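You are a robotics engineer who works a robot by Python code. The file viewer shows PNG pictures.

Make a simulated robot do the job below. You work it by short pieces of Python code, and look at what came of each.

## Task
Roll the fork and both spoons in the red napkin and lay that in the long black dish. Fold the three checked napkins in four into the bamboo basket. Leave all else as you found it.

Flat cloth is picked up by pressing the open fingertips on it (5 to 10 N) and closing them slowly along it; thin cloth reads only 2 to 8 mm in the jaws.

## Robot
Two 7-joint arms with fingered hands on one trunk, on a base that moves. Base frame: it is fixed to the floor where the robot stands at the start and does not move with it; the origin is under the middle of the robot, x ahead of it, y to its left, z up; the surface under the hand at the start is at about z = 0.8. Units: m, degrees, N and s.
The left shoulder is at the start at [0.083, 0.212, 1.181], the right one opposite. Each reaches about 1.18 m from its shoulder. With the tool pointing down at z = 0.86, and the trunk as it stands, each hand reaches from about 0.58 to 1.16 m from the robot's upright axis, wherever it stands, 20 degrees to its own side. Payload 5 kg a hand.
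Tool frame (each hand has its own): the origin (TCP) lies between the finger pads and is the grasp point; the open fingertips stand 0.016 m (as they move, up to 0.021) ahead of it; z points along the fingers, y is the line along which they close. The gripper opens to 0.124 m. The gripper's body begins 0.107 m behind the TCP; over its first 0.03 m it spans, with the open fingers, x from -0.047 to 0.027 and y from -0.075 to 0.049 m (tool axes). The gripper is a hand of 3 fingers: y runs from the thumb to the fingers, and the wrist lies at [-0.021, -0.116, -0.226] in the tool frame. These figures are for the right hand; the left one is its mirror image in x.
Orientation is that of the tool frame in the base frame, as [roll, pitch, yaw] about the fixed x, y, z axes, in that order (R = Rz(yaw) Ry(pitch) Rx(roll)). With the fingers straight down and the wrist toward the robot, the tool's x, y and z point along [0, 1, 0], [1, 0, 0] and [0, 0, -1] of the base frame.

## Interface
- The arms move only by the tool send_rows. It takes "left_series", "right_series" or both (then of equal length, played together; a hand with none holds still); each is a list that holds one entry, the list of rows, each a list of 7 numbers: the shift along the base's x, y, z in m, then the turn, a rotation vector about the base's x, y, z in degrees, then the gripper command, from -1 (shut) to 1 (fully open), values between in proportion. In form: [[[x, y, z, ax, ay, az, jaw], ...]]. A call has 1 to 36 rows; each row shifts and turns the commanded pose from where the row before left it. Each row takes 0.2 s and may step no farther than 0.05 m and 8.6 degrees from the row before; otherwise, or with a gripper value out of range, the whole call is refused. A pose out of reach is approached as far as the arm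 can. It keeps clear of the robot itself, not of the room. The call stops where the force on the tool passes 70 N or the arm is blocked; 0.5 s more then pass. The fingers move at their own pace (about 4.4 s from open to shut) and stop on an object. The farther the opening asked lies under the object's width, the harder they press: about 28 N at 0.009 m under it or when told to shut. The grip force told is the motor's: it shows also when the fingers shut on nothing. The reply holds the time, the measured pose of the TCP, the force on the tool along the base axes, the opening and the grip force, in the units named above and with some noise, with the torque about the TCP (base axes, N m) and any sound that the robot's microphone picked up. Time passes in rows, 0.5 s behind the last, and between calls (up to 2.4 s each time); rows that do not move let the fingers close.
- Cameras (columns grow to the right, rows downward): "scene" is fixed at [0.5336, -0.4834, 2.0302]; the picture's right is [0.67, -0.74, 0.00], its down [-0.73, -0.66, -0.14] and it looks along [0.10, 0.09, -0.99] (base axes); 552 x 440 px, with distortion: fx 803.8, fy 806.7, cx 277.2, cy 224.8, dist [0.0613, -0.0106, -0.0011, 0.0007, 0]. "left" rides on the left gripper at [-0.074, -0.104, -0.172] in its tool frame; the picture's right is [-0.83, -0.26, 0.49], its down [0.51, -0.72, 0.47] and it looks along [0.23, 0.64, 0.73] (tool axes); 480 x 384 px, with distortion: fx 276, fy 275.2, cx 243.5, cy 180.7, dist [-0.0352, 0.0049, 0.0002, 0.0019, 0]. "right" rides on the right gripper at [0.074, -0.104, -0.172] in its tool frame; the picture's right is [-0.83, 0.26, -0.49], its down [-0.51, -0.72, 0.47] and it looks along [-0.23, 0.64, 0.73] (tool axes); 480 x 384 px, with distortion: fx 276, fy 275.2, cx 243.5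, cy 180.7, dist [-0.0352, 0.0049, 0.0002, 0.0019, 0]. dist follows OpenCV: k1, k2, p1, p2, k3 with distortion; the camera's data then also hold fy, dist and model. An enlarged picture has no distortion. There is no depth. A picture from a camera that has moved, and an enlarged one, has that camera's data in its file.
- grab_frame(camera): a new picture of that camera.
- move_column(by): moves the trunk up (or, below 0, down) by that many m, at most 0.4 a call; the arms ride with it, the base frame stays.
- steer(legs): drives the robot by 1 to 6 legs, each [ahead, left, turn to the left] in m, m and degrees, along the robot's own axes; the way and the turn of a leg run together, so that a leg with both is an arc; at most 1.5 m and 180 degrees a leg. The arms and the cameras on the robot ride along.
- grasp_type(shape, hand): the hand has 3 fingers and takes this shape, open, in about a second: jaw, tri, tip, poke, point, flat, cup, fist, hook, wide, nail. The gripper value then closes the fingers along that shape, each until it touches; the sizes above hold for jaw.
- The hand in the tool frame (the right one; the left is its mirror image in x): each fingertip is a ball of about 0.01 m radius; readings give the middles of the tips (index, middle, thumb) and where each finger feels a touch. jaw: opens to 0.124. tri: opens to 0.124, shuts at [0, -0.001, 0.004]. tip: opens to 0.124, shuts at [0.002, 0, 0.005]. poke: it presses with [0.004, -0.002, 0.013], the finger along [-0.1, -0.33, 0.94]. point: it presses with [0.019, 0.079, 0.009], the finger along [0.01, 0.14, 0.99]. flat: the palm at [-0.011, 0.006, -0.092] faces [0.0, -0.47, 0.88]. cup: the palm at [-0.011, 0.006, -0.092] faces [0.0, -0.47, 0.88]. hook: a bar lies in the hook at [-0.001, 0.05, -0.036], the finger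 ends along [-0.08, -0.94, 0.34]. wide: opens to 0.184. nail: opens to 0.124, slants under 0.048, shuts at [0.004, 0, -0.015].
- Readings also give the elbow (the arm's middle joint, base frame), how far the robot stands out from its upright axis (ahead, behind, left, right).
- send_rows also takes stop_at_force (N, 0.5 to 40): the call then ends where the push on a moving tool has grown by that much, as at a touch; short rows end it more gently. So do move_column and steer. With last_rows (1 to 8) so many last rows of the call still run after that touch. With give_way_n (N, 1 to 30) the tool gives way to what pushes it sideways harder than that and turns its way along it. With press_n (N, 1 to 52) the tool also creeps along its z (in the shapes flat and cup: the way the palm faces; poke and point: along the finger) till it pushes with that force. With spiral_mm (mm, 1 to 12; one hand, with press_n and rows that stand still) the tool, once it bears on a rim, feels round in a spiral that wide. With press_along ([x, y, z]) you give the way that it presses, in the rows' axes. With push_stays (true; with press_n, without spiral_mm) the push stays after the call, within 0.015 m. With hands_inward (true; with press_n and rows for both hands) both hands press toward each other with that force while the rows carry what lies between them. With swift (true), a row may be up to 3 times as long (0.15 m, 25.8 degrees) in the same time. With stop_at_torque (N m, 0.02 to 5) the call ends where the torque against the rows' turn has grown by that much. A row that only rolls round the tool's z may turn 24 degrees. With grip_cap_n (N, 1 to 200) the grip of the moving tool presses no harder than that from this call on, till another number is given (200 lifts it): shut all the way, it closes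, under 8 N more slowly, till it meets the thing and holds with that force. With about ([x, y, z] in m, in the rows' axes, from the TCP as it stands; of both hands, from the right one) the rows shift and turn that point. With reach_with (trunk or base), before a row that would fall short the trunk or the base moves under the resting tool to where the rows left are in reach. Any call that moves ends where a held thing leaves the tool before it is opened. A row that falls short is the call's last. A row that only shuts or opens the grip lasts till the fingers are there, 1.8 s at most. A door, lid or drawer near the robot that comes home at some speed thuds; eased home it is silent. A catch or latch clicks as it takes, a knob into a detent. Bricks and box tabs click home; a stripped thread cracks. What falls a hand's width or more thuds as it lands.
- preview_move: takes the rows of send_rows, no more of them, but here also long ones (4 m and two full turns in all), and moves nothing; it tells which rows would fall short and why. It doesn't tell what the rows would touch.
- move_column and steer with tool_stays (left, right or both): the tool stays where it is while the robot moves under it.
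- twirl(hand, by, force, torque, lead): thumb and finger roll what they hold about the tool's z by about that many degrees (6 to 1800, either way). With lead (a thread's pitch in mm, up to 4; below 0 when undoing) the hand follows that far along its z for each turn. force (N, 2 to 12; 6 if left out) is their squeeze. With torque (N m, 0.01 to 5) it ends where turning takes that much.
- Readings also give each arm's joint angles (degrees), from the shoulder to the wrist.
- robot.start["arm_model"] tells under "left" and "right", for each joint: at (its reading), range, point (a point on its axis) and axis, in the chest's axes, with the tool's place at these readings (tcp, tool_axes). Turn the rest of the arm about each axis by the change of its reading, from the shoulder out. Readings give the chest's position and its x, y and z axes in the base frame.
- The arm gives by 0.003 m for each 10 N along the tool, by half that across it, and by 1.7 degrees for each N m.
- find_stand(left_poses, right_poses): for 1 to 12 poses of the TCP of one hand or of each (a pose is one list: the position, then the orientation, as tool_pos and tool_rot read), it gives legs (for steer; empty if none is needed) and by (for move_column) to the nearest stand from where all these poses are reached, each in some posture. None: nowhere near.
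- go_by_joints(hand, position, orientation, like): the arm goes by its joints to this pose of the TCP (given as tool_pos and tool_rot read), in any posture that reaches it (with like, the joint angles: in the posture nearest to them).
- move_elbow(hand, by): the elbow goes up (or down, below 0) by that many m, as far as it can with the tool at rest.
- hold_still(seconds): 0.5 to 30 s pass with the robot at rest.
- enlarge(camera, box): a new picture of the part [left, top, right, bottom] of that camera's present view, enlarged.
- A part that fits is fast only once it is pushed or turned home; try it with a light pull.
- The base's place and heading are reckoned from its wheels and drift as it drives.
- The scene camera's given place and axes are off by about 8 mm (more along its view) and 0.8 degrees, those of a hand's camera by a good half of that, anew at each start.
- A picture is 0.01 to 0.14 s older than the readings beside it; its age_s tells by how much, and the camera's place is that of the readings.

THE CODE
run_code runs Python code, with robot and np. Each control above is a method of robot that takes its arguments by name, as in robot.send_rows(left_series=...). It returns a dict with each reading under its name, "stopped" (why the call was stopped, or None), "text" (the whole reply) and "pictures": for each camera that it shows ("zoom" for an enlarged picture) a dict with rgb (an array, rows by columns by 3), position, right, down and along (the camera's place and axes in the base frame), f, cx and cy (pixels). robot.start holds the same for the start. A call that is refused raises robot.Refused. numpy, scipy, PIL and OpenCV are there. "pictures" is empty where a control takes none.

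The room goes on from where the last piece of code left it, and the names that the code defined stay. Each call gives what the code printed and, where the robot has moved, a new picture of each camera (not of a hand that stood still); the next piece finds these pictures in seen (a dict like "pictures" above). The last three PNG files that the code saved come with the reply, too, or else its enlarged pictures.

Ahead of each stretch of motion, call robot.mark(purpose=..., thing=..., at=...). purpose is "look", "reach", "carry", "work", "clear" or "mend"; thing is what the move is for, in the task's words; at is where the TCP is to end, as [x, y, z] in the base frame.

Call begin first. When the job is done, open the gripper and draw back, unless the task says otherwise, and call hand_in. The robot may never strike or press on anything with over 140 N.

Request:
begin()

```text
The code runs in /workdir/runs/start0.
time_s: 0.0
left_tool_pos: [0.6936, -0.11, 0.9435]
left_tool_rot: [-179.8, 0.2, 89.6]
left_force: [0.0, 0.0, 0.0]
left_ft_torque: [0.0, 0.0, 0.0]
left_grip_width: 0.1238
left_finger_force: 0.0
left_shape: jaw
left_fingertips: [[-0.0087, 0.0711, 0.0037], [0.0161, 0.0721, 0.0044], [-0.0007, -0.072, 0.0023]]
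left_joint angles: [108.2, 20.3, -77.3, 111.2, 44.1, -98.2, 81.6]
left_elbow: [0.533, 0.3451, 1.0842]
right_tool_pos: [0.4476, -0.5274, 0.9969]
right_tool_rot: [179.8, -0.4, 90.1]
right_force: [0.0, 0.0, 0.0]
right_ft_torque: [0.0, 0.0, 0.0]
right_grip_width: 0.1238
right_finger_force: 0.0
right_shape: jaw
right_fingertips: [[0.0087, 0.0707, 0.0039], [-0.0168, 0.0723, 0.0053], [-0.0002, -0.0723, 0.0025]]
right_joint angles: [39.9, 145.8, -47.8, 134.7, 33.7, 2.6, 90.2]
right_elbow: [0.0491, -0.5029, 1.5601]
trunk travel left (down, up): [-0.375, 0.189]
robot x, y, heading: [-0.0019, 0.0006, 0.1]
stands out: [0.79, 0.28, 0.42, 0.62]
chest position: [0.0656, -0.0001, 1.1909]
chest axes: [[0.855, 0.0, -0.5186], [-0.0001, 1.0, 0.0], [0.5186, 0.0, 0.855]]
at 0 s; pictures: scene, right, left
```

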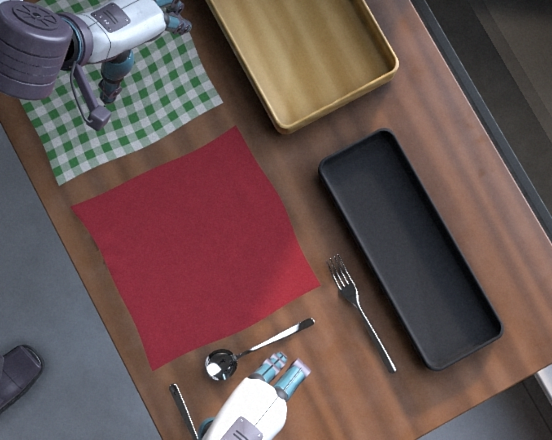

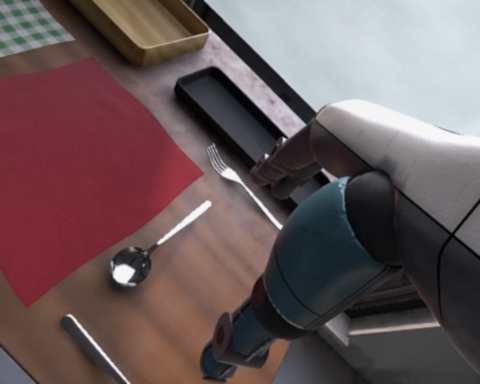

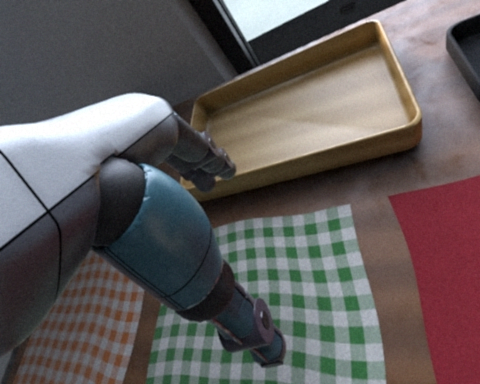

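```python
import numpy as np, cv2, json
from PIL import Image
from scipy.spatial.transform import Rotation as Rot
st=robot.start
print(st.keys())
for k,p in st['pictures'].items():
    print(k,{kk:(vv if kk!='rgb' else vv.shape) for kk,vv in p.items()})
print(json.dumps(st['arm_model'],default=lambda o:o.tolist()))
def save(img,name,s=1):
    im=Image.fromarray(np.asarray(img).astype(np.uint8))
    if s!=1: im=im.resize((int(im.width*s),int(im.height*s)),Image.BICUBIC)
    im.save(name)
save(st['pictures']['scene']['rgb'],'scene.png',2.5)
save(st['pictures']['left']['rgb'],'left.png',2.5)
save(st['pictures']['right']['rgb'],'right.png',2.5)
```

```text
dict_keys(['stopped', 'text', 'time_s', 'left_tool_pos', 'left_tool_rot', 'left_force', 'left_ft_torque', 'left_grip_width', 'left_finger_force', 'left_shape', 'left_fingertips', 'left_joint angles', 'left_elbow', 'right_tool_pos', 'right_tool_rot', 'right_force', 'right_ft_torque', 'right_grip_width', 'right_finger_force', 'right_shape', 'right_fingertips', 'right_joint angles', 'right_elbow', 'trunk travel left (down, up)', 'robot x, y, heading', 'stands out', 'chest position', 'chest axes', 'pictures', 'arm_model'])
scene {'position': array([ 0.5336, -0.4834,  2.0302]), 'right': array([ 0.6712, -0.7413,  0.    ]), 'down': array([-0.734 , -0.6646, -0.1402]), 'along': array([ 0.1039,  0.0941, -0.9901]), 'f': 803.8, 'cx': 277.2, 'cy': 224.8, 'fy': 806.7, 'dist': array([ 0.0613, -0.0106, -0.0011,  0.0007,  0.    ]), 'model': 'radial', 'age_s': 0.064, 'rgb': (440, 552, 3)}
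right {'position': array([ 0.3422, -0.4551,  1.1686]), 'right': array([ 0.2613, -0.8329,  0.4878]), 'down': array([-0.7198, -0.5049, -0.4764]), 'along': array([ 0.6432, -0.2266, -0.7315]), 'f': 276.0, 'cx': 243.5, 'cy': 180.7, 'fy': 275.2, 'dist': array([-0.0352,  0.0049,  0.0002,  0.0019,  0.    ]), 'model': 'radial', 'age_s': 0.029, 'rgb': (384, 480, 3)}
left {'position': array([ 0.5882, -0.1827,  1.1161]), 'right': array([-0.2709, -0.8291, -0.489 ]), 'down': array([-0.7192,  0.512 , -0.4697]), 'along': array([ 0.6398,  0.2244, -0.735 ]), 'f': 276.0, 'cx': 243.5, 'cy': 180.7, 'fy': 275.2, 'dist': array([-0.0352,  0.0049,  0.0002,  0.0019,  0.    ]), 'model': 'radial', 'age_s': 0.051, 'rgb': (384, 480, 3)}
{"left": {"at": [108.22, 20.35, -77.35, 111.24, 44.13, -98.21, 81.58], "range": [[-66.0, 170.0], [-23.0, 147.0], [-147.0, 147.0], [2.0, 144.0], [-164.0, 164.0], [-115.0, 115.0], [-172.0, 172.0]], "point": [[0.02, 0.1279, 0.0], [0.02, 0.2117, 0.0], [0.1478, 0.2616, 0.0421], [0.4552, 0.3452, 0.1515], [0.4761, 0.2067, 0.1918], [0.4502, -0.0872, 0.2478], [0.5012, -0.0876, 0.2272]], "axis": [[0.0, -1.0, 0.0], [-0.3127, 0.0, 0.9499], [-0.8906, -0.3477, -0.2932], [0.3774, -0.2053, -0.903], [0.0861, 0.9787, -0.1866], [-0.3711, -0.1423, -0.9176], [-0.9274, 0.007, 0.374]], "slides": [false, false, false, false, false, false, false], "tcp": [0.6655, -0.1101, 0.1143], "tool_axes": [[0.0081, 1.0, 0.0014], [0.8568, -0.0076, 0.5156], [0.5156, -0.003, -0.8568]]}, "right": {"at": [39.88, 145.76, -47.78, 134.69, 33.67, 2.62, 90.24], "range": [[-66.0, 170.0], [-23.0, 147.0], [-147.0, 147.0], [2.0, 144.0], [-164.0, 164.0], [-115.0, 115.0], [-172.0, 172.0]], "point": [[0.02, -0.128, 0.0], [0.02, -0.2117, 0.0], [-0.0561, -0.2925, 0.091], [-0.2055, -0.5029, 0.3075], [-0.0679, -0.5383, 0.2746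], [0.2111, -0.5502, 0.1644], [0.2623, -0.5499, 0.1441]], "axis": [[0.0, -1.0, 0.0], [-0.7674, 0.0, -0.6412], [-0.5301, -0.5626, 0.6344], [0.3259, 0.5555, 0.7649], [0.9293, -0.0396, -0.3672], [0.3675, 0.0019, 0.93], [0.93, 0.0061, -0.3675]], "slides": [false, false, false, false, false, false, false], "tcp": [0.4274, -0.5272, 0.0324], "tool_axes": [[-0.0049, 1.0, 0.0043], [0.8532, 0.0019, 0.5215], [0.5215, 0.0062, -0.8532]]}}
at 0 s; pictures: scene.png, left.png, right.png
```

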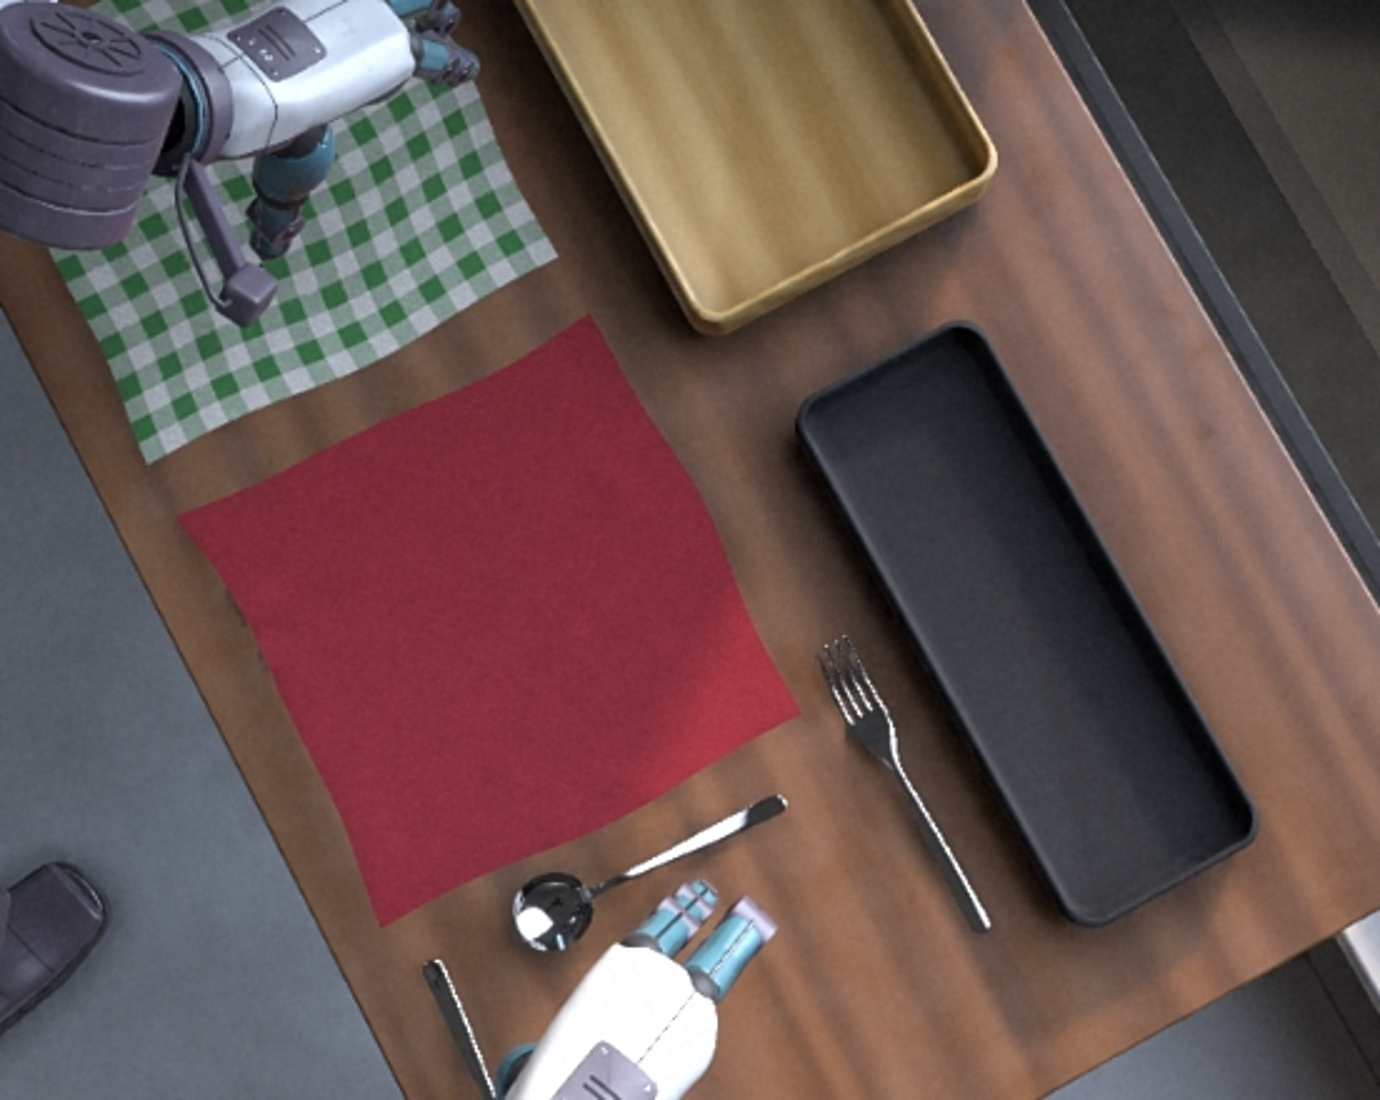

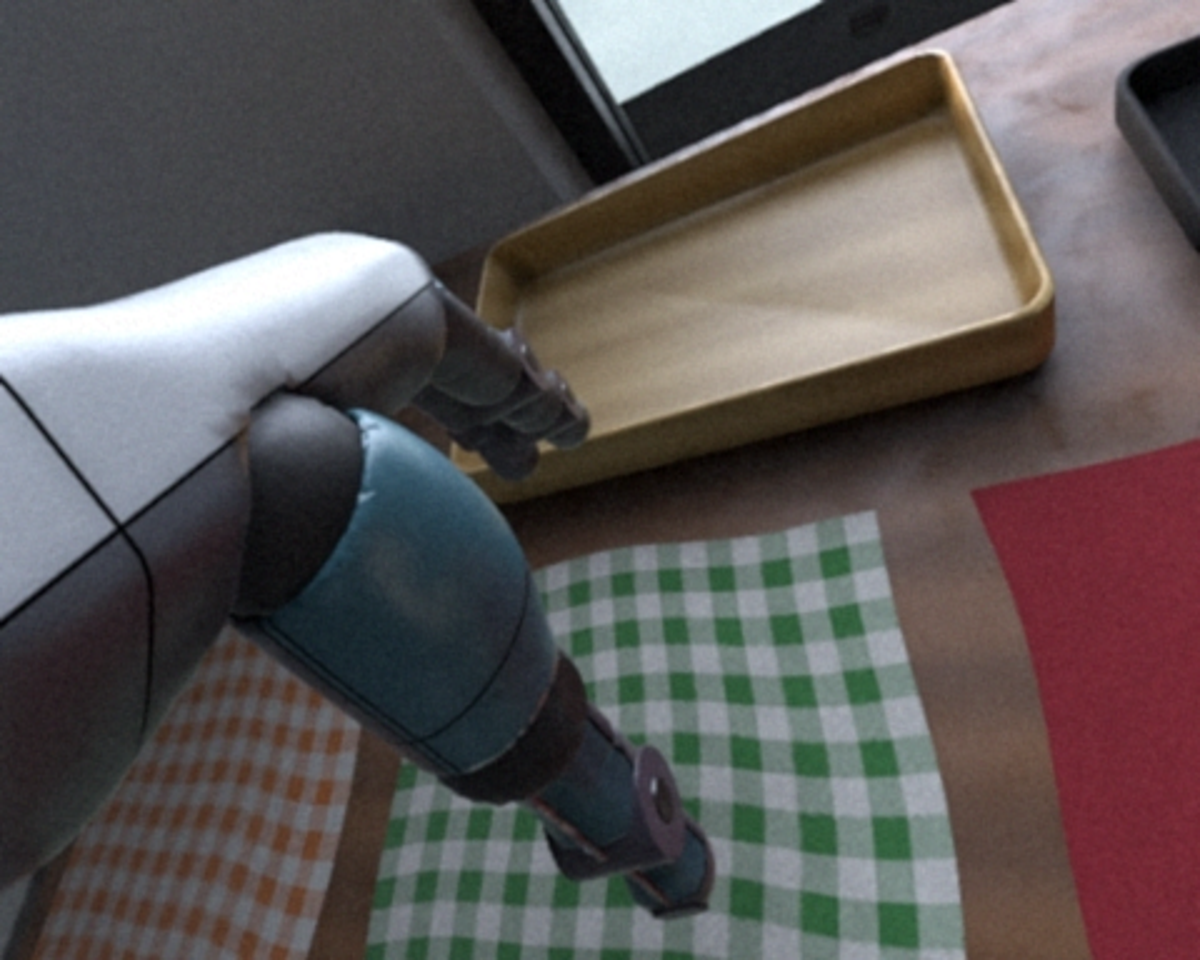

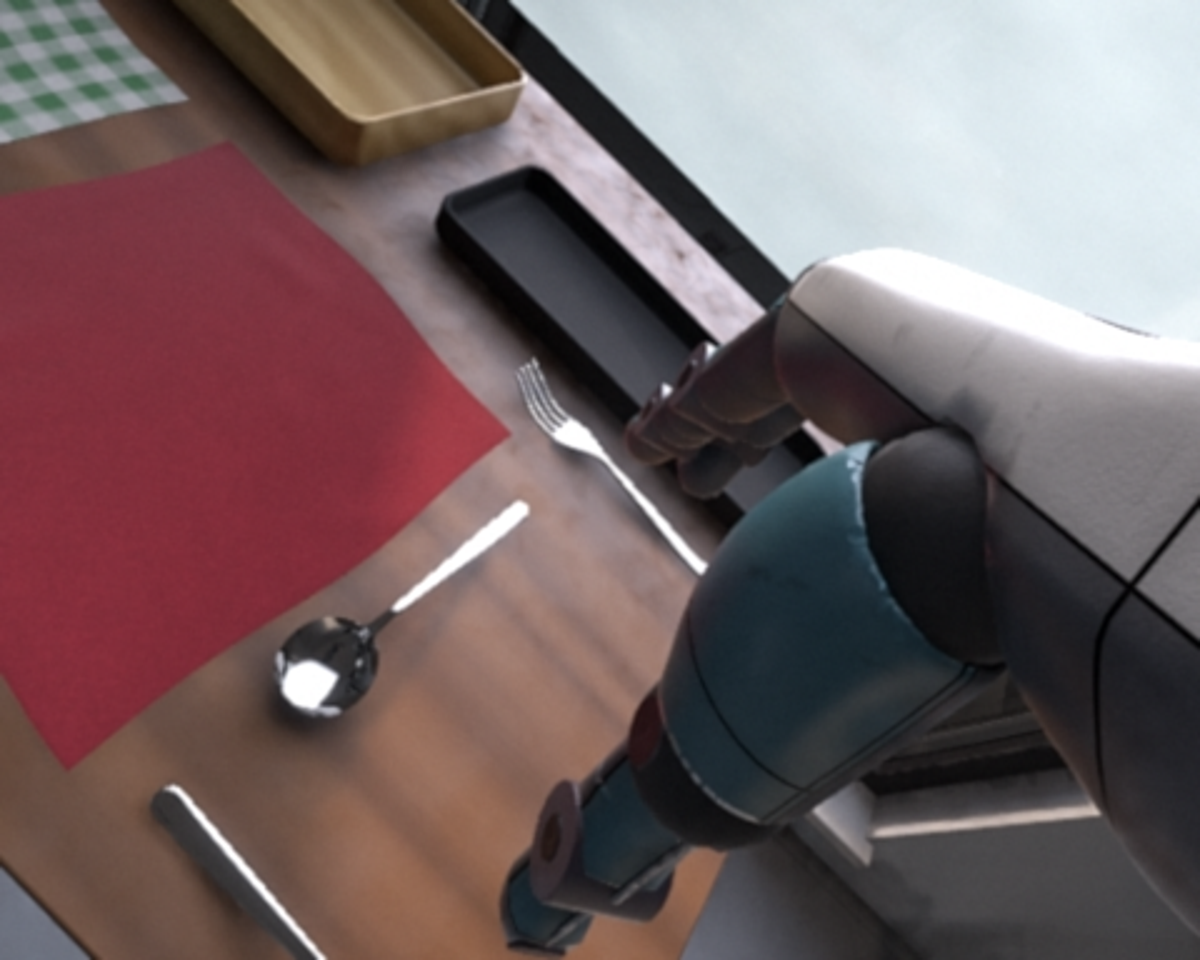

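```python
def camK(c):
    K=np.array([[c['f'],0,c['cx']],[0,c.get('fy',c['f']),c['cy']],[0,0,1.]])
    d=np.array(c.get('dist',np.zeros(5)),float)
    R=np.array([c['right'],c['down'],c['along']],float)
    return K,d,R,np.array(c['position'],float)
def ray(c,u,v):
    K,d,R,p=camK(c)
    n=cv2.undistortPoints(np.array([[[u,v]]],float),K,d)[0,0]
    r=R.T@np.array([n[0],n[1],1.]); return p,r/np.linalg.norm(r)
def onz(c,u,v,z):
    p,r=ray(c,u,v); return p+r*(z-p[2])/r[2]
def proj(c,P):
    K,d,R,p=camK(c)
    P=np.asarray(P,float); Q=(P-p)@R.T
    x=Q[...,0]/Q[...,2]; y=Q[...,1]/Q[...,2]; r2=x*x+y*y
    k=1+d[0]*r2+d[1]*r2*r2+d[4]*r2**3
    xd=x*k+2*d[2]*x*y+d[3]*(r2+2*x*x); yd=y*k+d[2]*(r2+2*y*y)+2*d[3]*x*y
    u=K[0,0]*xd+K[0,2]; v=K[1,1]*yd+K[1,2]
    bad=(Q[...,2]<=0.01)|(r2>3)
    u=np.where(bad,-1e4,u); v=np.where(bad,-1e4,v)
    return np.stack([u,v],-1)
def tri(obs):
    A=np.zeros((3,3));b=np.zeros(3);rs=[]
    for c,u,v in obs:
        p,r=ray(c,u,v);M=np.eye(3)-np.outer(r,r);A+=M;b+=M@p;rs.append((p,M))
    X=np.linalg.solve(A,b)
    return X,[float(np.linalg.norm(M@(X-p))) for p,M in rs]
def top(c,x0,x1,y0,y1,z,res=0.001,grid=0.05,gain=1.0):
    # image: up = +x, left = +y
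    xs=np.arange(x1,x0,-res); ys=np.arange(y1,y0,-res)
    X,Y=np.meshgrid(xs,ys,indexing='ij')
    uv=proj(c,np.stack([X,Y,np.full_like(X,z)],-1)).astype(np.float32)
    im=cv2.remap(np.ascontiguousarray(c['rgb']),uv[...,0],uv[...,1],cv2.INTER_CUBIC)
    im=np.clip(im.astype(float)*gain,0,255).astype(np.uint8)
    if grid:
        ov=im.copy()
        for x in np.arange(np.ceil(x0/grid)*grid,x1,grid):
            r=int(round((x1-x)/res)); cv2.line(ov,(0,r),(im.shape[1],r),(255,255,0),1)
        for y in np.arange(np.ceil(y0/grid)*grid,y1,grid):
            cc=int(round((y1-y)/res)); cv2.line(ov,(cc,0),(cc,im.shape[0]),(255,255,0),1)
        im=cv2.addWeighted(ov,0.3,im,0.7,0)
        for x in np.arange(np.ceil(x0/grid)*grid,x1,grid):
            r=int(round((x1-x)/res)); cv2.putText(im,'%.2f'%x,(2,r-2),cv2.FONT_HERSHEY_SIMPLEX,0.4,(0,255,255),1)
        for y in np.arange(np.ceil(y0/grid)*grid,y1,grid):
            cc=int(round((y1-y)/res)); cv2.putText(im,'%.2f'%y,(cc+2,12),cv2.FONT_HERSHEY_SIMPLEX,0.4,(0,255,255),1)
    return im
P0=st['pictures']; S,L,Rr=P0['scene'],P0['left'],P0['right']
f=lambda a,b:((a+0.5)/2.5-0.5,(b+0.5)/2.5-0.5)
print('red far left',tri([(S,*f(591,314)),(L,*f(972,491)),(Rr,*f(229,141))]))
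print('green far right',tri([(S,*f(557,257)),(L,*f(876,511)),(Rr,*f(187,99))]))
print('red far left LR',tri([(L,*f(972,491)),(Rr,*f(229,141))]))
print('green far right LR',tri([(L,*f(876,511)),(Rr,*f(187,99))]))
print('red far right',tri([(S,*f(802,712)),(Rr,*f(511,434))]))
print('red near right',tri([(S,*f(382,927)),(Rr,*f(68,770))]))
print('spoon handle',tri([(S,*f(786,800)),(Rr,*f(526,506))]))
print('spoon2 handle',tri([(S,*f(431,962)),(Rr,*f(162,790))]))
print('basket corner',tri([(S,*f(712,322)),(L,*f(1047,303)),(Rr,*f(360,122))]))
print('basket corner',tri([(S,*f(993,168)),(L,*f(942,52)),(Rr,*f(524,78))]))
for n,c in P0.items():
    save(top(c,0.25,1.15,-0.9,0.5,0.8),f'top_{n}.png')
```

```text
red far left (array([ 0.72957885, -0.2291794 ,  0.80654356]), [0.015141647004760582, 0.010162576226870933, 0.006132766764840273])
green far right (array([ 0.74355478, -0.1889947 ,  0.80497478]), [0.015357435871418168, 0.0111447764477528, 0.005174629148360804])
red far left LR (array([ 0.72419657, -0.23743634,  0.80810215]), [0.0018765982794971834, 0.0018765982794968499])
green far right LR (array([ 0.73709326, -0.19832881,  0.80859121]), [0.002238482436590661, 0.002238482436590623])
red far right (array([ 0.63713918, -0.48817059,  0.79931838]), [0.011113868237844729, 0.011113868237844432])
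red near right (array([ 0.36785986, -0.37869446,  0.73262564]), [0.009596384998239785, 0.009596384998239883])
spoon handle (array([ 0.58926129, -0.51642637,  0.80523687]), [0.011543894772159299, 0.011543894772159096])
spoon2 handle (array([ 0.37494805, -0.42119073,  0.77431876]), [0.01124412307949321, 0.0112441230794932])
basket corner (array([ 0.76815536, -0.29453242,  0.84991715]), [0.013697305739547338, 0.007673565897641611, 0.006958853508181124])
basket corner (array([ 0.94928638, -0.35764861,  0.85213684]), [0.015092061746487312, 0.011196817905584126, 0.004574439945308207])
at 0 s; pictures: top_scene.png, top_right.png, top_left.png
```

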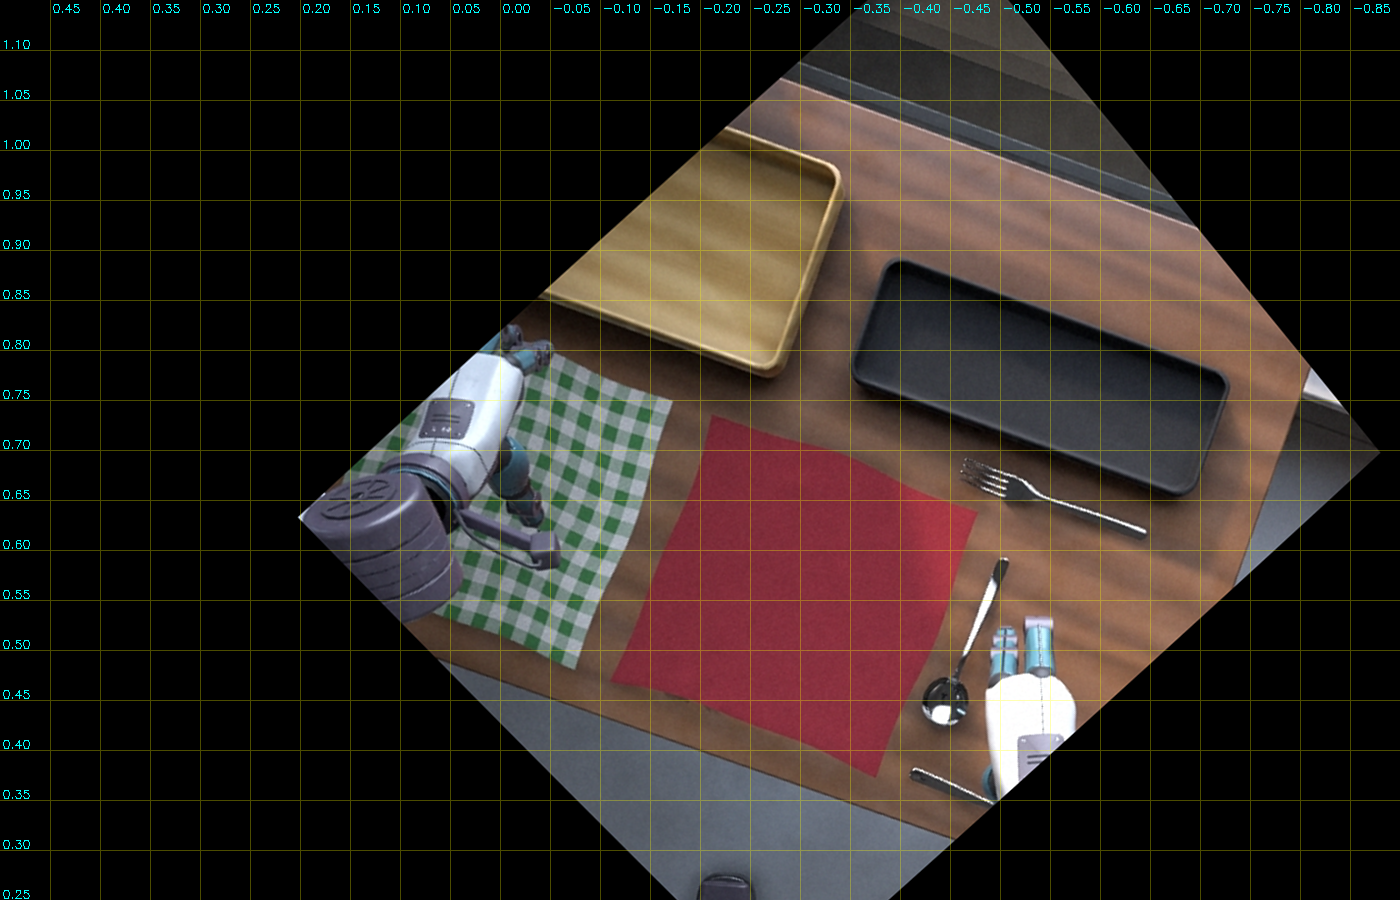

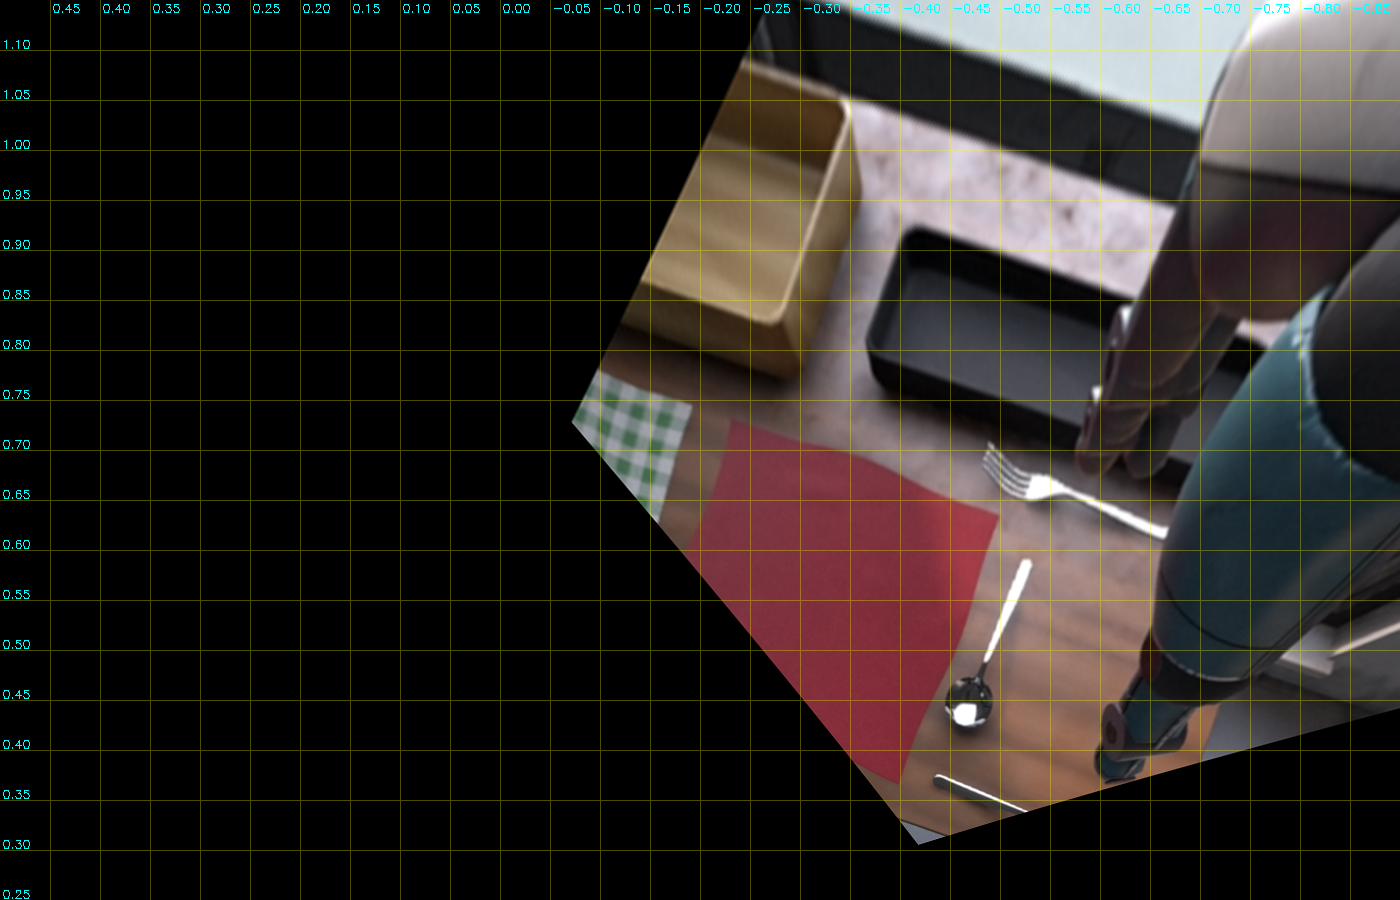

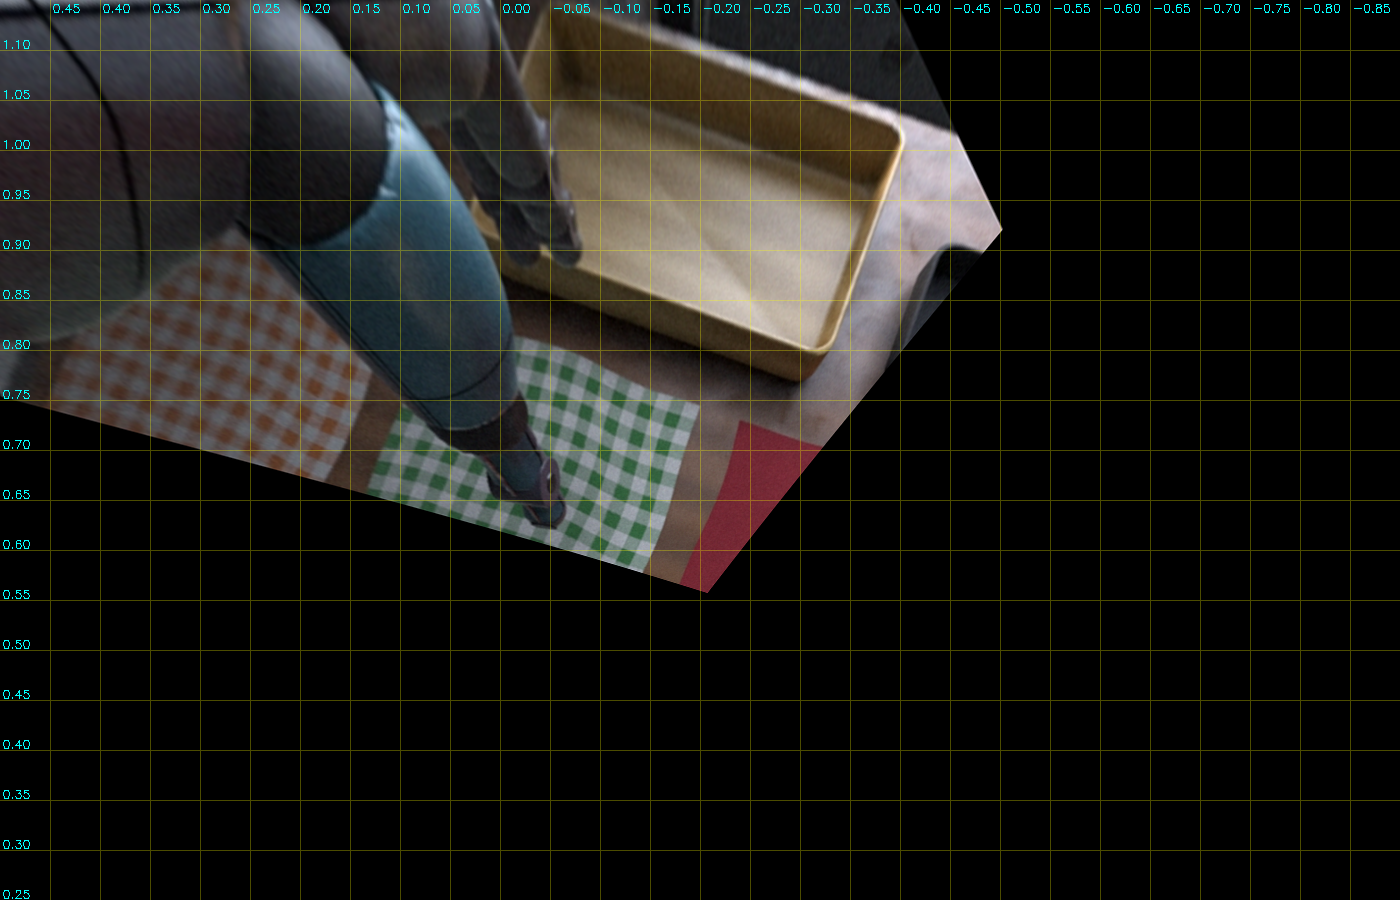

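```python
z1=robot.enlarge(camera='scene',box=[150,240,420,440])['pictures']['zoom']
z2=robot.enlarge(camera='right',box=[90,120,300,300])['pictures']['zoom']
z3=robot.enlarge(camera='left',box=[0,190,240,384])['pictures']['zoom']
print({k:(v if k!='rgb' else v.shape) for k,v in z1.items()})
```

```text
{'position': array([ 0.5336, -0.4834,  2.0302]), 'right': array([ 0.6712, -0.7413,  0.    ]), 'down': array([-0.734 , -0.6646, -0.1402]), 'along': array([ 0.1039,  0.0941, -0.9901]), 'f': 1646.2, 'cx': 260.0, 'cy': -13.0, 'age_s': 0.064, 'rgb': (443, 552, 3)}
at 0 s; pictures: 002_zoom.png, 003_zoom.png, 004_zoom.png
```

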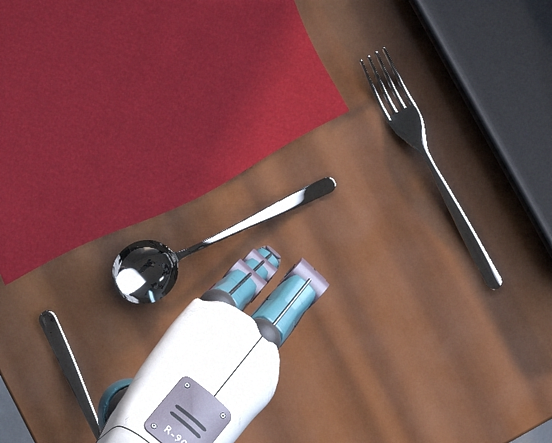

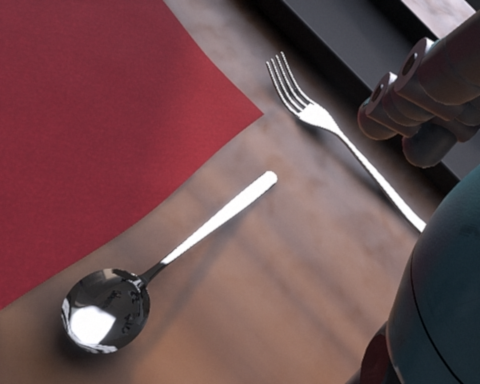

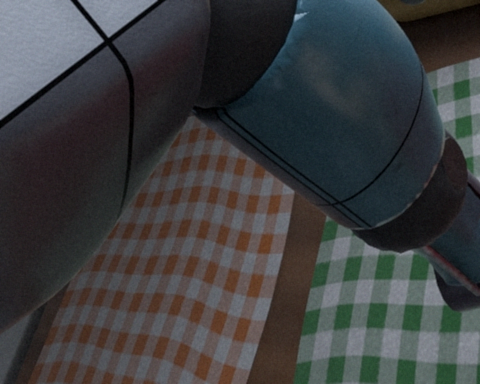

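```python
z4=robot.enlarge(camera='left',box=[0,320,80,384])['pictures']['zoom']
save(np.clip(z4['rgb'].astype(float)*2.2,0,255),'a.png',1.5)
z5=robot.enlarge(camera='left',box=[0,0,240,192])['pictures']['zoom']
save(np.clip(z5['rgb'].astype(float)*1.8,0,255),'b.png',1.5)
z6=robot.enlarge(camera='scene',box=[0,0,240,192])['pictures']['zoom']
save(z6['rgb'],'c.png',1.5)
```

```text
at 0 s; pictures: a.png, b.png, c.png
```

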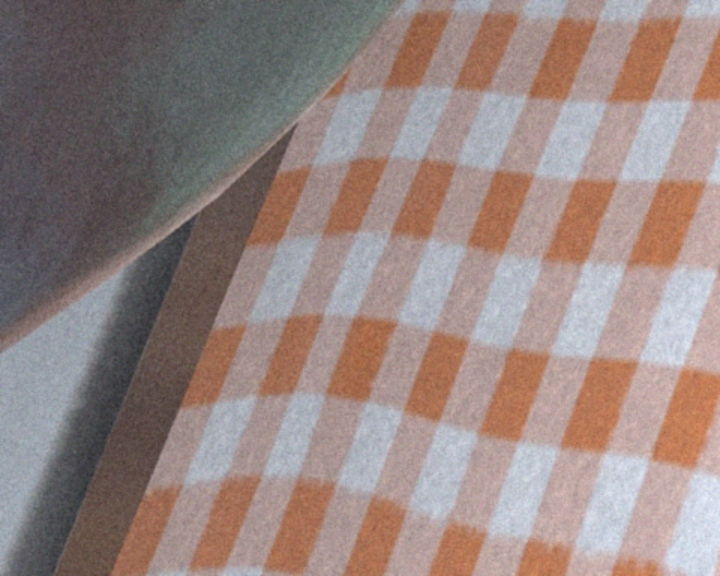

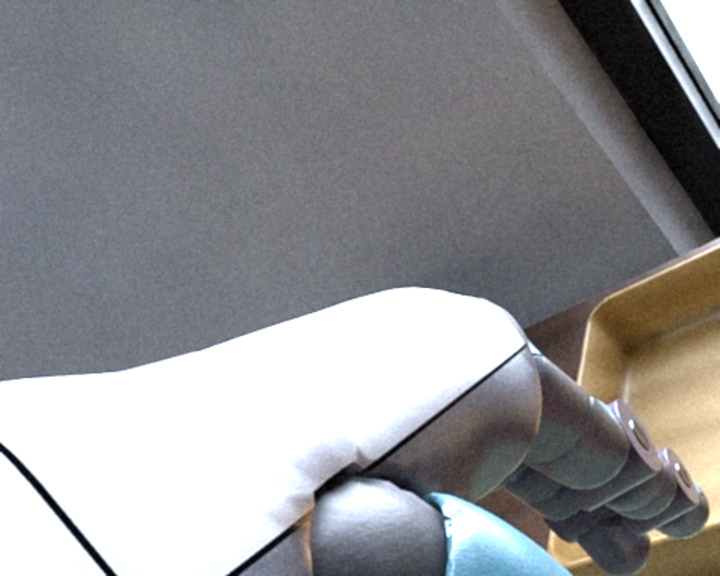

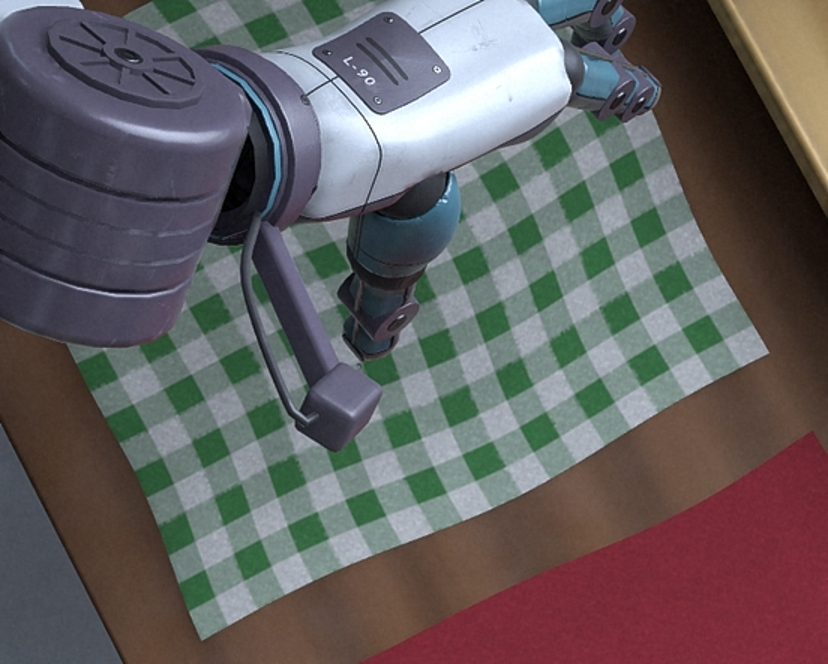

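```python
AM=st['arm_model']
def fk_chest(h,q,frames=False):
    m=AM[h]; R=np.eye(3); t=np.zeros(3); pts=[];axs=[]
    for i in range(7):
        a=np.array(m['axis'][i]);a=a/np.linalg.norm(a);p=np.array(m['point'][i])
        pts.append(R@p+t);axs.append(R@a)
        Ri=Rot.from_rotvec(a*np.radians(q[i]-m['at'][i])).as_matrix()
        t=R@(p-Ri@p)+t; R=R@Ri
    P=R@np.array(m['tcp'])+t; Rt=R@np.array(m['tool_axes']).T
    return (P,Rt,np.array(pts),np.array(axs)) if frames else (P,Rt)
def chest(r): return np.array(r['chest position']),np.array(r['chest axes']).T
cp,cR=chest(st)
for h in ('left','right'):
    P,Rt,pts,axs=fk_chest(h,st[h+'_joint angles'],True)
    print(h,cp+cR@P,Rot.from_matrix(cR@Rt).as_euler('xyz',degrees=True)); print((cp+pts@cR.T).round(3))
TH=np.radians(-19.4)
U=np.array([np.cos(TH),np.sin(TH),0]);V=np.array([-np.sin(TH),np.cos(TH),0]);Z=np.array([0,0,1.])
def T2B(u,v,z): return u*U+v*V+z*Z
def B2T(p): p=np.asarray(p); return np.array([p@U,p@V,p[2]])
def topT(c,u0,u1,v0,v1,z,res=0.001,grid=0.05,gain=1.0):
    xs=np.arange(u1,u0,-res); ys=np.arange(v1,v0,-res)
    X,Y=np.meshgrid(xs,ys,indexing='ij')
    P=X[...,None]*U+Y[...,None]*V+z*Z
    uv=proj(c,P).astype(np.float32)
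    im=cv2.remap(np.ascontiguousarray(c['rgb']),uv[...,0],uv[...,1],cv2.INTER_CUBIC)
    im=np.clip(im.astype(float)*gain,0,255).astype(np.uint8)
    if grid:
        ov=im.copy()
        gx=np.arange(np.ceil(u0/grid)*grid,u1,grid); gy=np.arange(np.ceil(v0/grid)*grid,v1,grid)
        for x in gx:
            r=int(round((u1-x)/res)); cv2.line(ov,(0,r),(im.shape[1],r),(255,255,0),1)
        for y in gy:
            cc=int(round((v1-y)/res)); cv2.line(ov,(cc,0),(cc,im.shape[0]),(255,255,0),1)
        im=cv2.addWeighted(ov,0.3,im,0.7,0)
        for x in gx:
            r=int(round((u1-x)/res)); cv2.putText(im,'%.2f'%x,(2,r-2),cv2.FONT_HERSHEY_SIMPLEX,0.4,(0,255,255),1)
        for y in gy:
            cc=int(round((v1-y)/res)); cv2.putText(im,'%.2f'%y,(cc+2,12),cv2.FONT_HERSHEY_SIMPLEX,0.4,(0,255,255),1)
    return im
for n,c in P0.items():
    save(topT(c,0.35,1.2,-0.6,0.8,0.805),f'top_{n}.png')
```

```text
left [ 0.69407891 -0.11076284  0.94378996] [-179.82050223    0.2429434    89.5829615 ]
[[ 0.083  0.128  1.181]
 [ 0.083  0.212  1.181]
 [ 0.214  0.261  1.15 ]
 [ 0.533  0.345  1.084]
 [ 0.572  0.206  1.108]
 [ 0.579 -0.088  1.17 ]
 [ 0.612 -0.088  1.125]]
right [ 0.447742   -0.52755575  0.99716489] [179.79952911  -0.30325696  90.09244055]
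[[ 0.083 -0.128  1.181]
 [ 0.083 -0.212  1.181]
 [ 0.065 -0.293  1.298]
 [ 0.049 -0.503  1.561]
 [ 0.15  -0.538  1.461]
 [ 0.331 -0.55   1.222]
 [ 0.364 -0.55   1.178]]
at 0 s; pictures: top_scene.png, top_right.png, top_left.png
```

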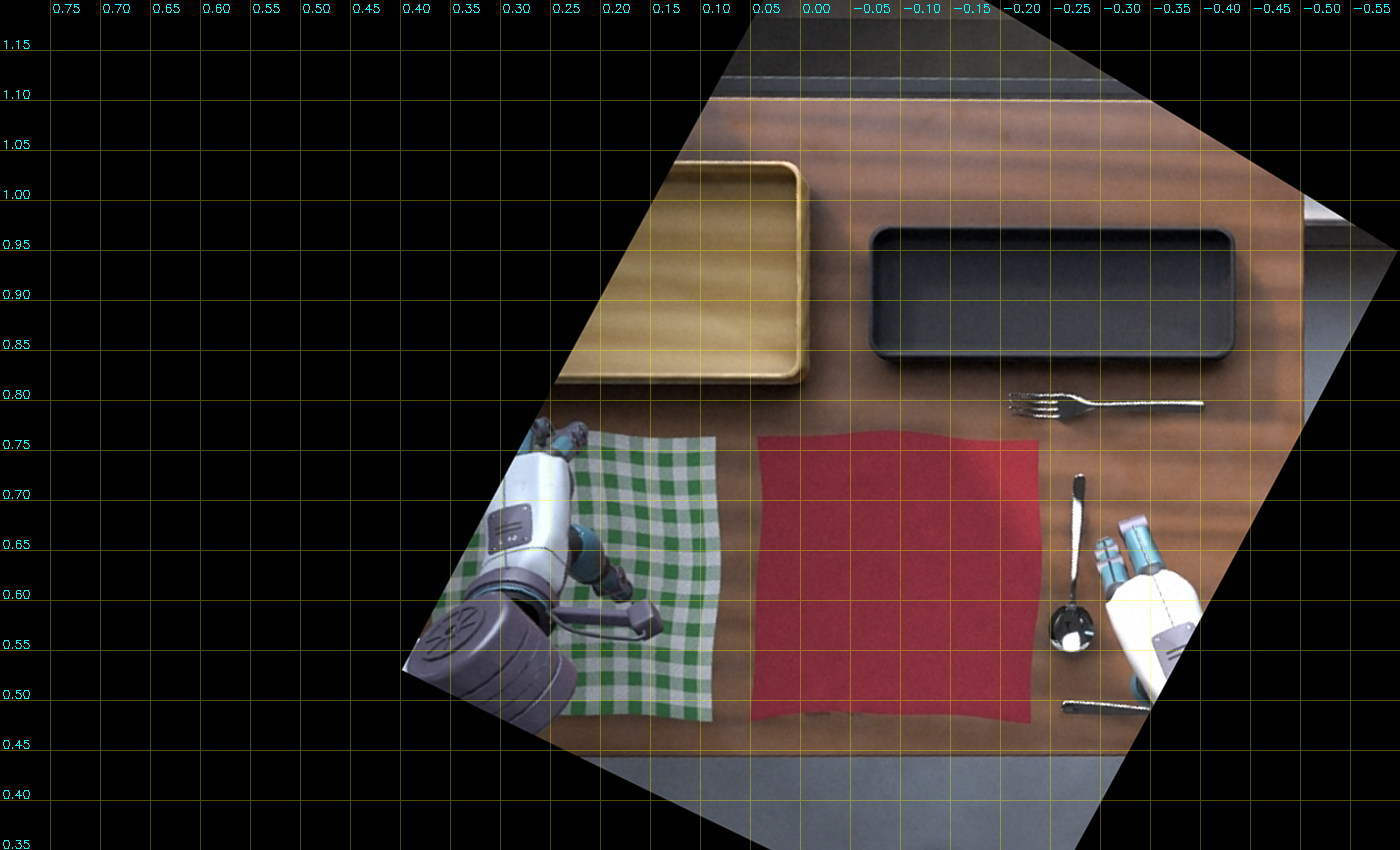

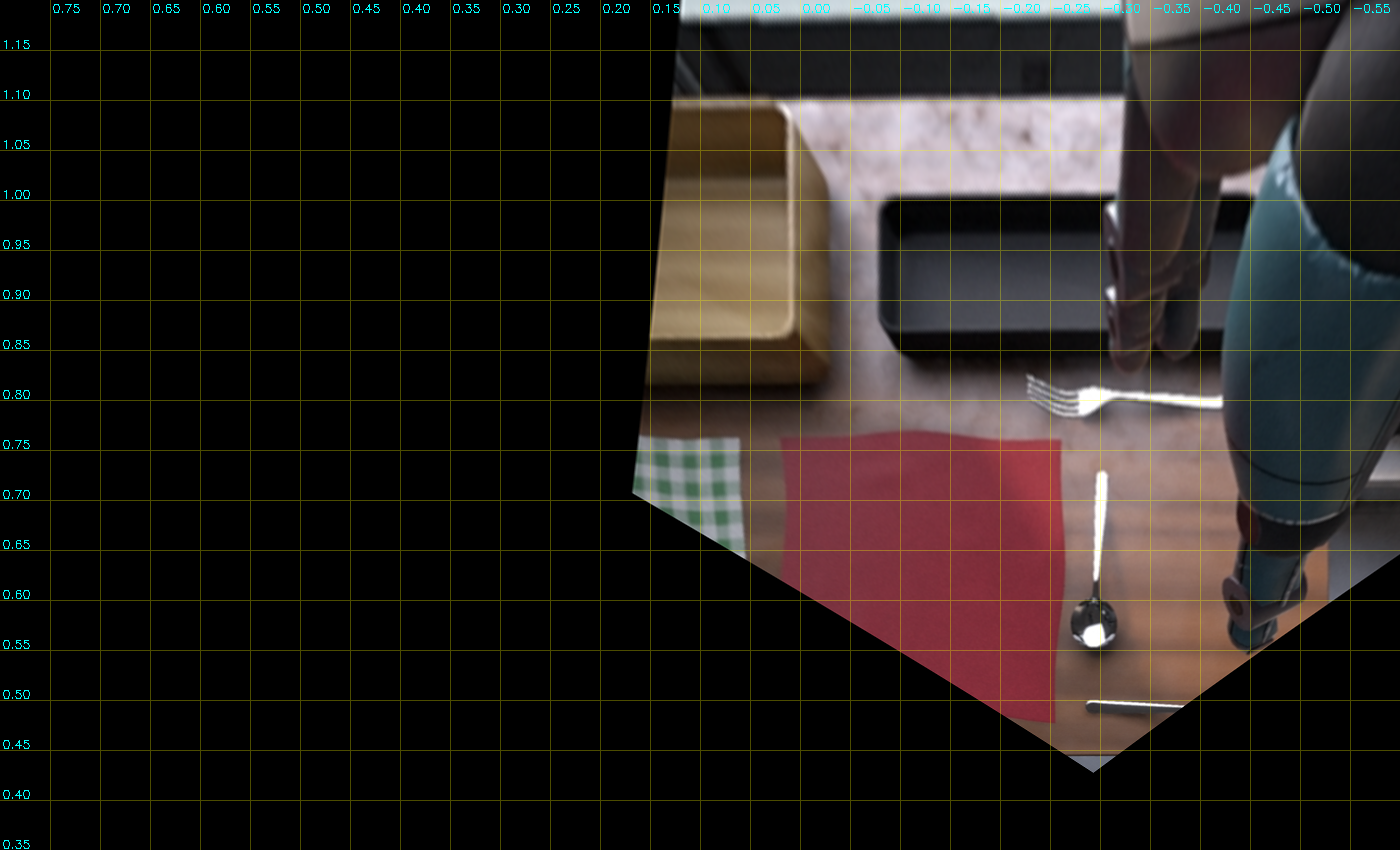

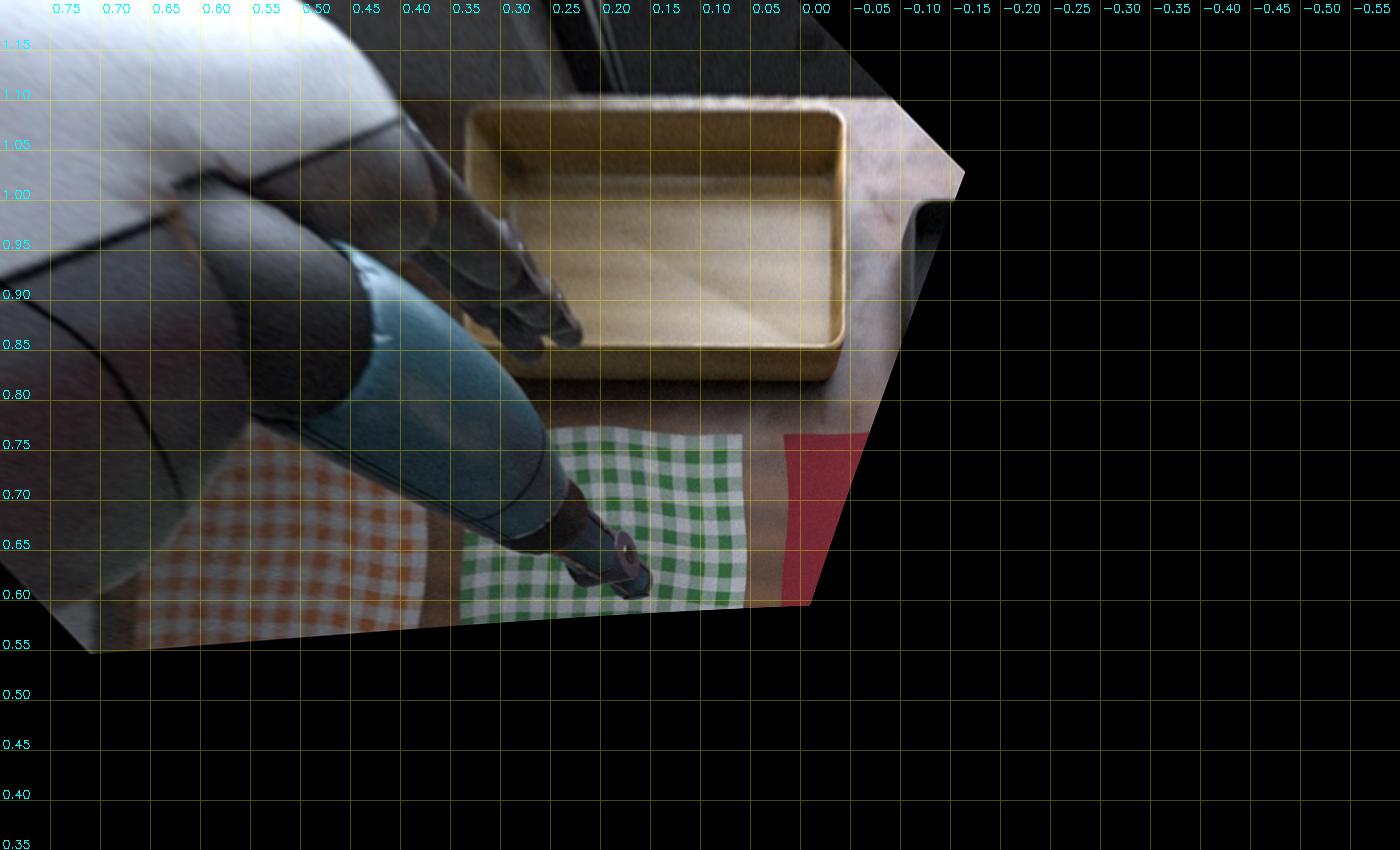

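```python
import time, pickle
SZ={'scene':(552,440),'left':(480,384),'right':(480,384)}
def hires(cam,n=2,box=None):
    W,H=SZ[cam]
    if box is None: box=[0,0,W,H]
    l,t,r,b=box; w=(r-l)/n; h=(b-t)/n; tiles=[]
    for i in range(n):
        for j in range(n):
            bx=[int(max(0,l+j*w-4)),int(max(0,t+i*h-4)),int(min(W,l+(j+1)*w+4)),int(min(H,t+(i+1)*h+4))]
            tiles.append(robot.enlarge(camera=cam,box=bx)['pictures']['zoom'])
    return tiles
def sample(tiles,P):
    if isinstance(tiles,dict): tiles=[tiles]
    out=np.zeros(P.shape[:2]+(3,),np.uint8); best=np.full(P.shape[:2],-1.)
    for c in tiles:
        uv=proj(c,P).astype(np.float32); H,W=c['rgb'].shape[:2]
        m=np.minimum(np.minimum(uv[...,0],W-1-uv[...,0]),np.minimum(uv[...,1],H-1-uv[...,1]))
        im=cv2.remap(np.ascontiguousarray(c['rgb']),uv[...,0],uv[...,1],cv2.INTER_LINEAR)
        k=(m>best)&(m>=0); out[k]=im[k]; best[k]=m[k]
    return out
def mosaic(tiles,cam,s=2.5):
    # one undistorted virtual picture from tiles
    W,H=SZ[cam]; c0=tiles[0]; f=(803.8 if cam=='scene' else 276.)*s
    cx,cy=((277.2,224.8) if cam=='scene' else (243.5,180.7))
    c=dict(position=c0['position'],right=c0['right'],down=c0['down'],along=c0['along'],f=f,cx=cx*s,cy=cy*s)
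    uu,vv=np.meshgrid(np.arange(int(W*s)),np.arange(int(H*s)))
    P=c['position']+((uu-c['cx'])/f)[...,None]*c['right']+((vv-c['cy'])/f)[...,None]*c['down']+c['along']
    c['rgb']=sample(tiles,P); return c
t0=time.time()
H0={c:mosaic(hires(c,3),c) for c in ('scene','left','right')}
print(time.time()-t0)
for n,c in H0.items(): save(c['rgb'],f'h_{n}.png')
```

```text
10.509463787078857
at 0 s; pictures: h_scene.png, h_left.png, h_right.png
```

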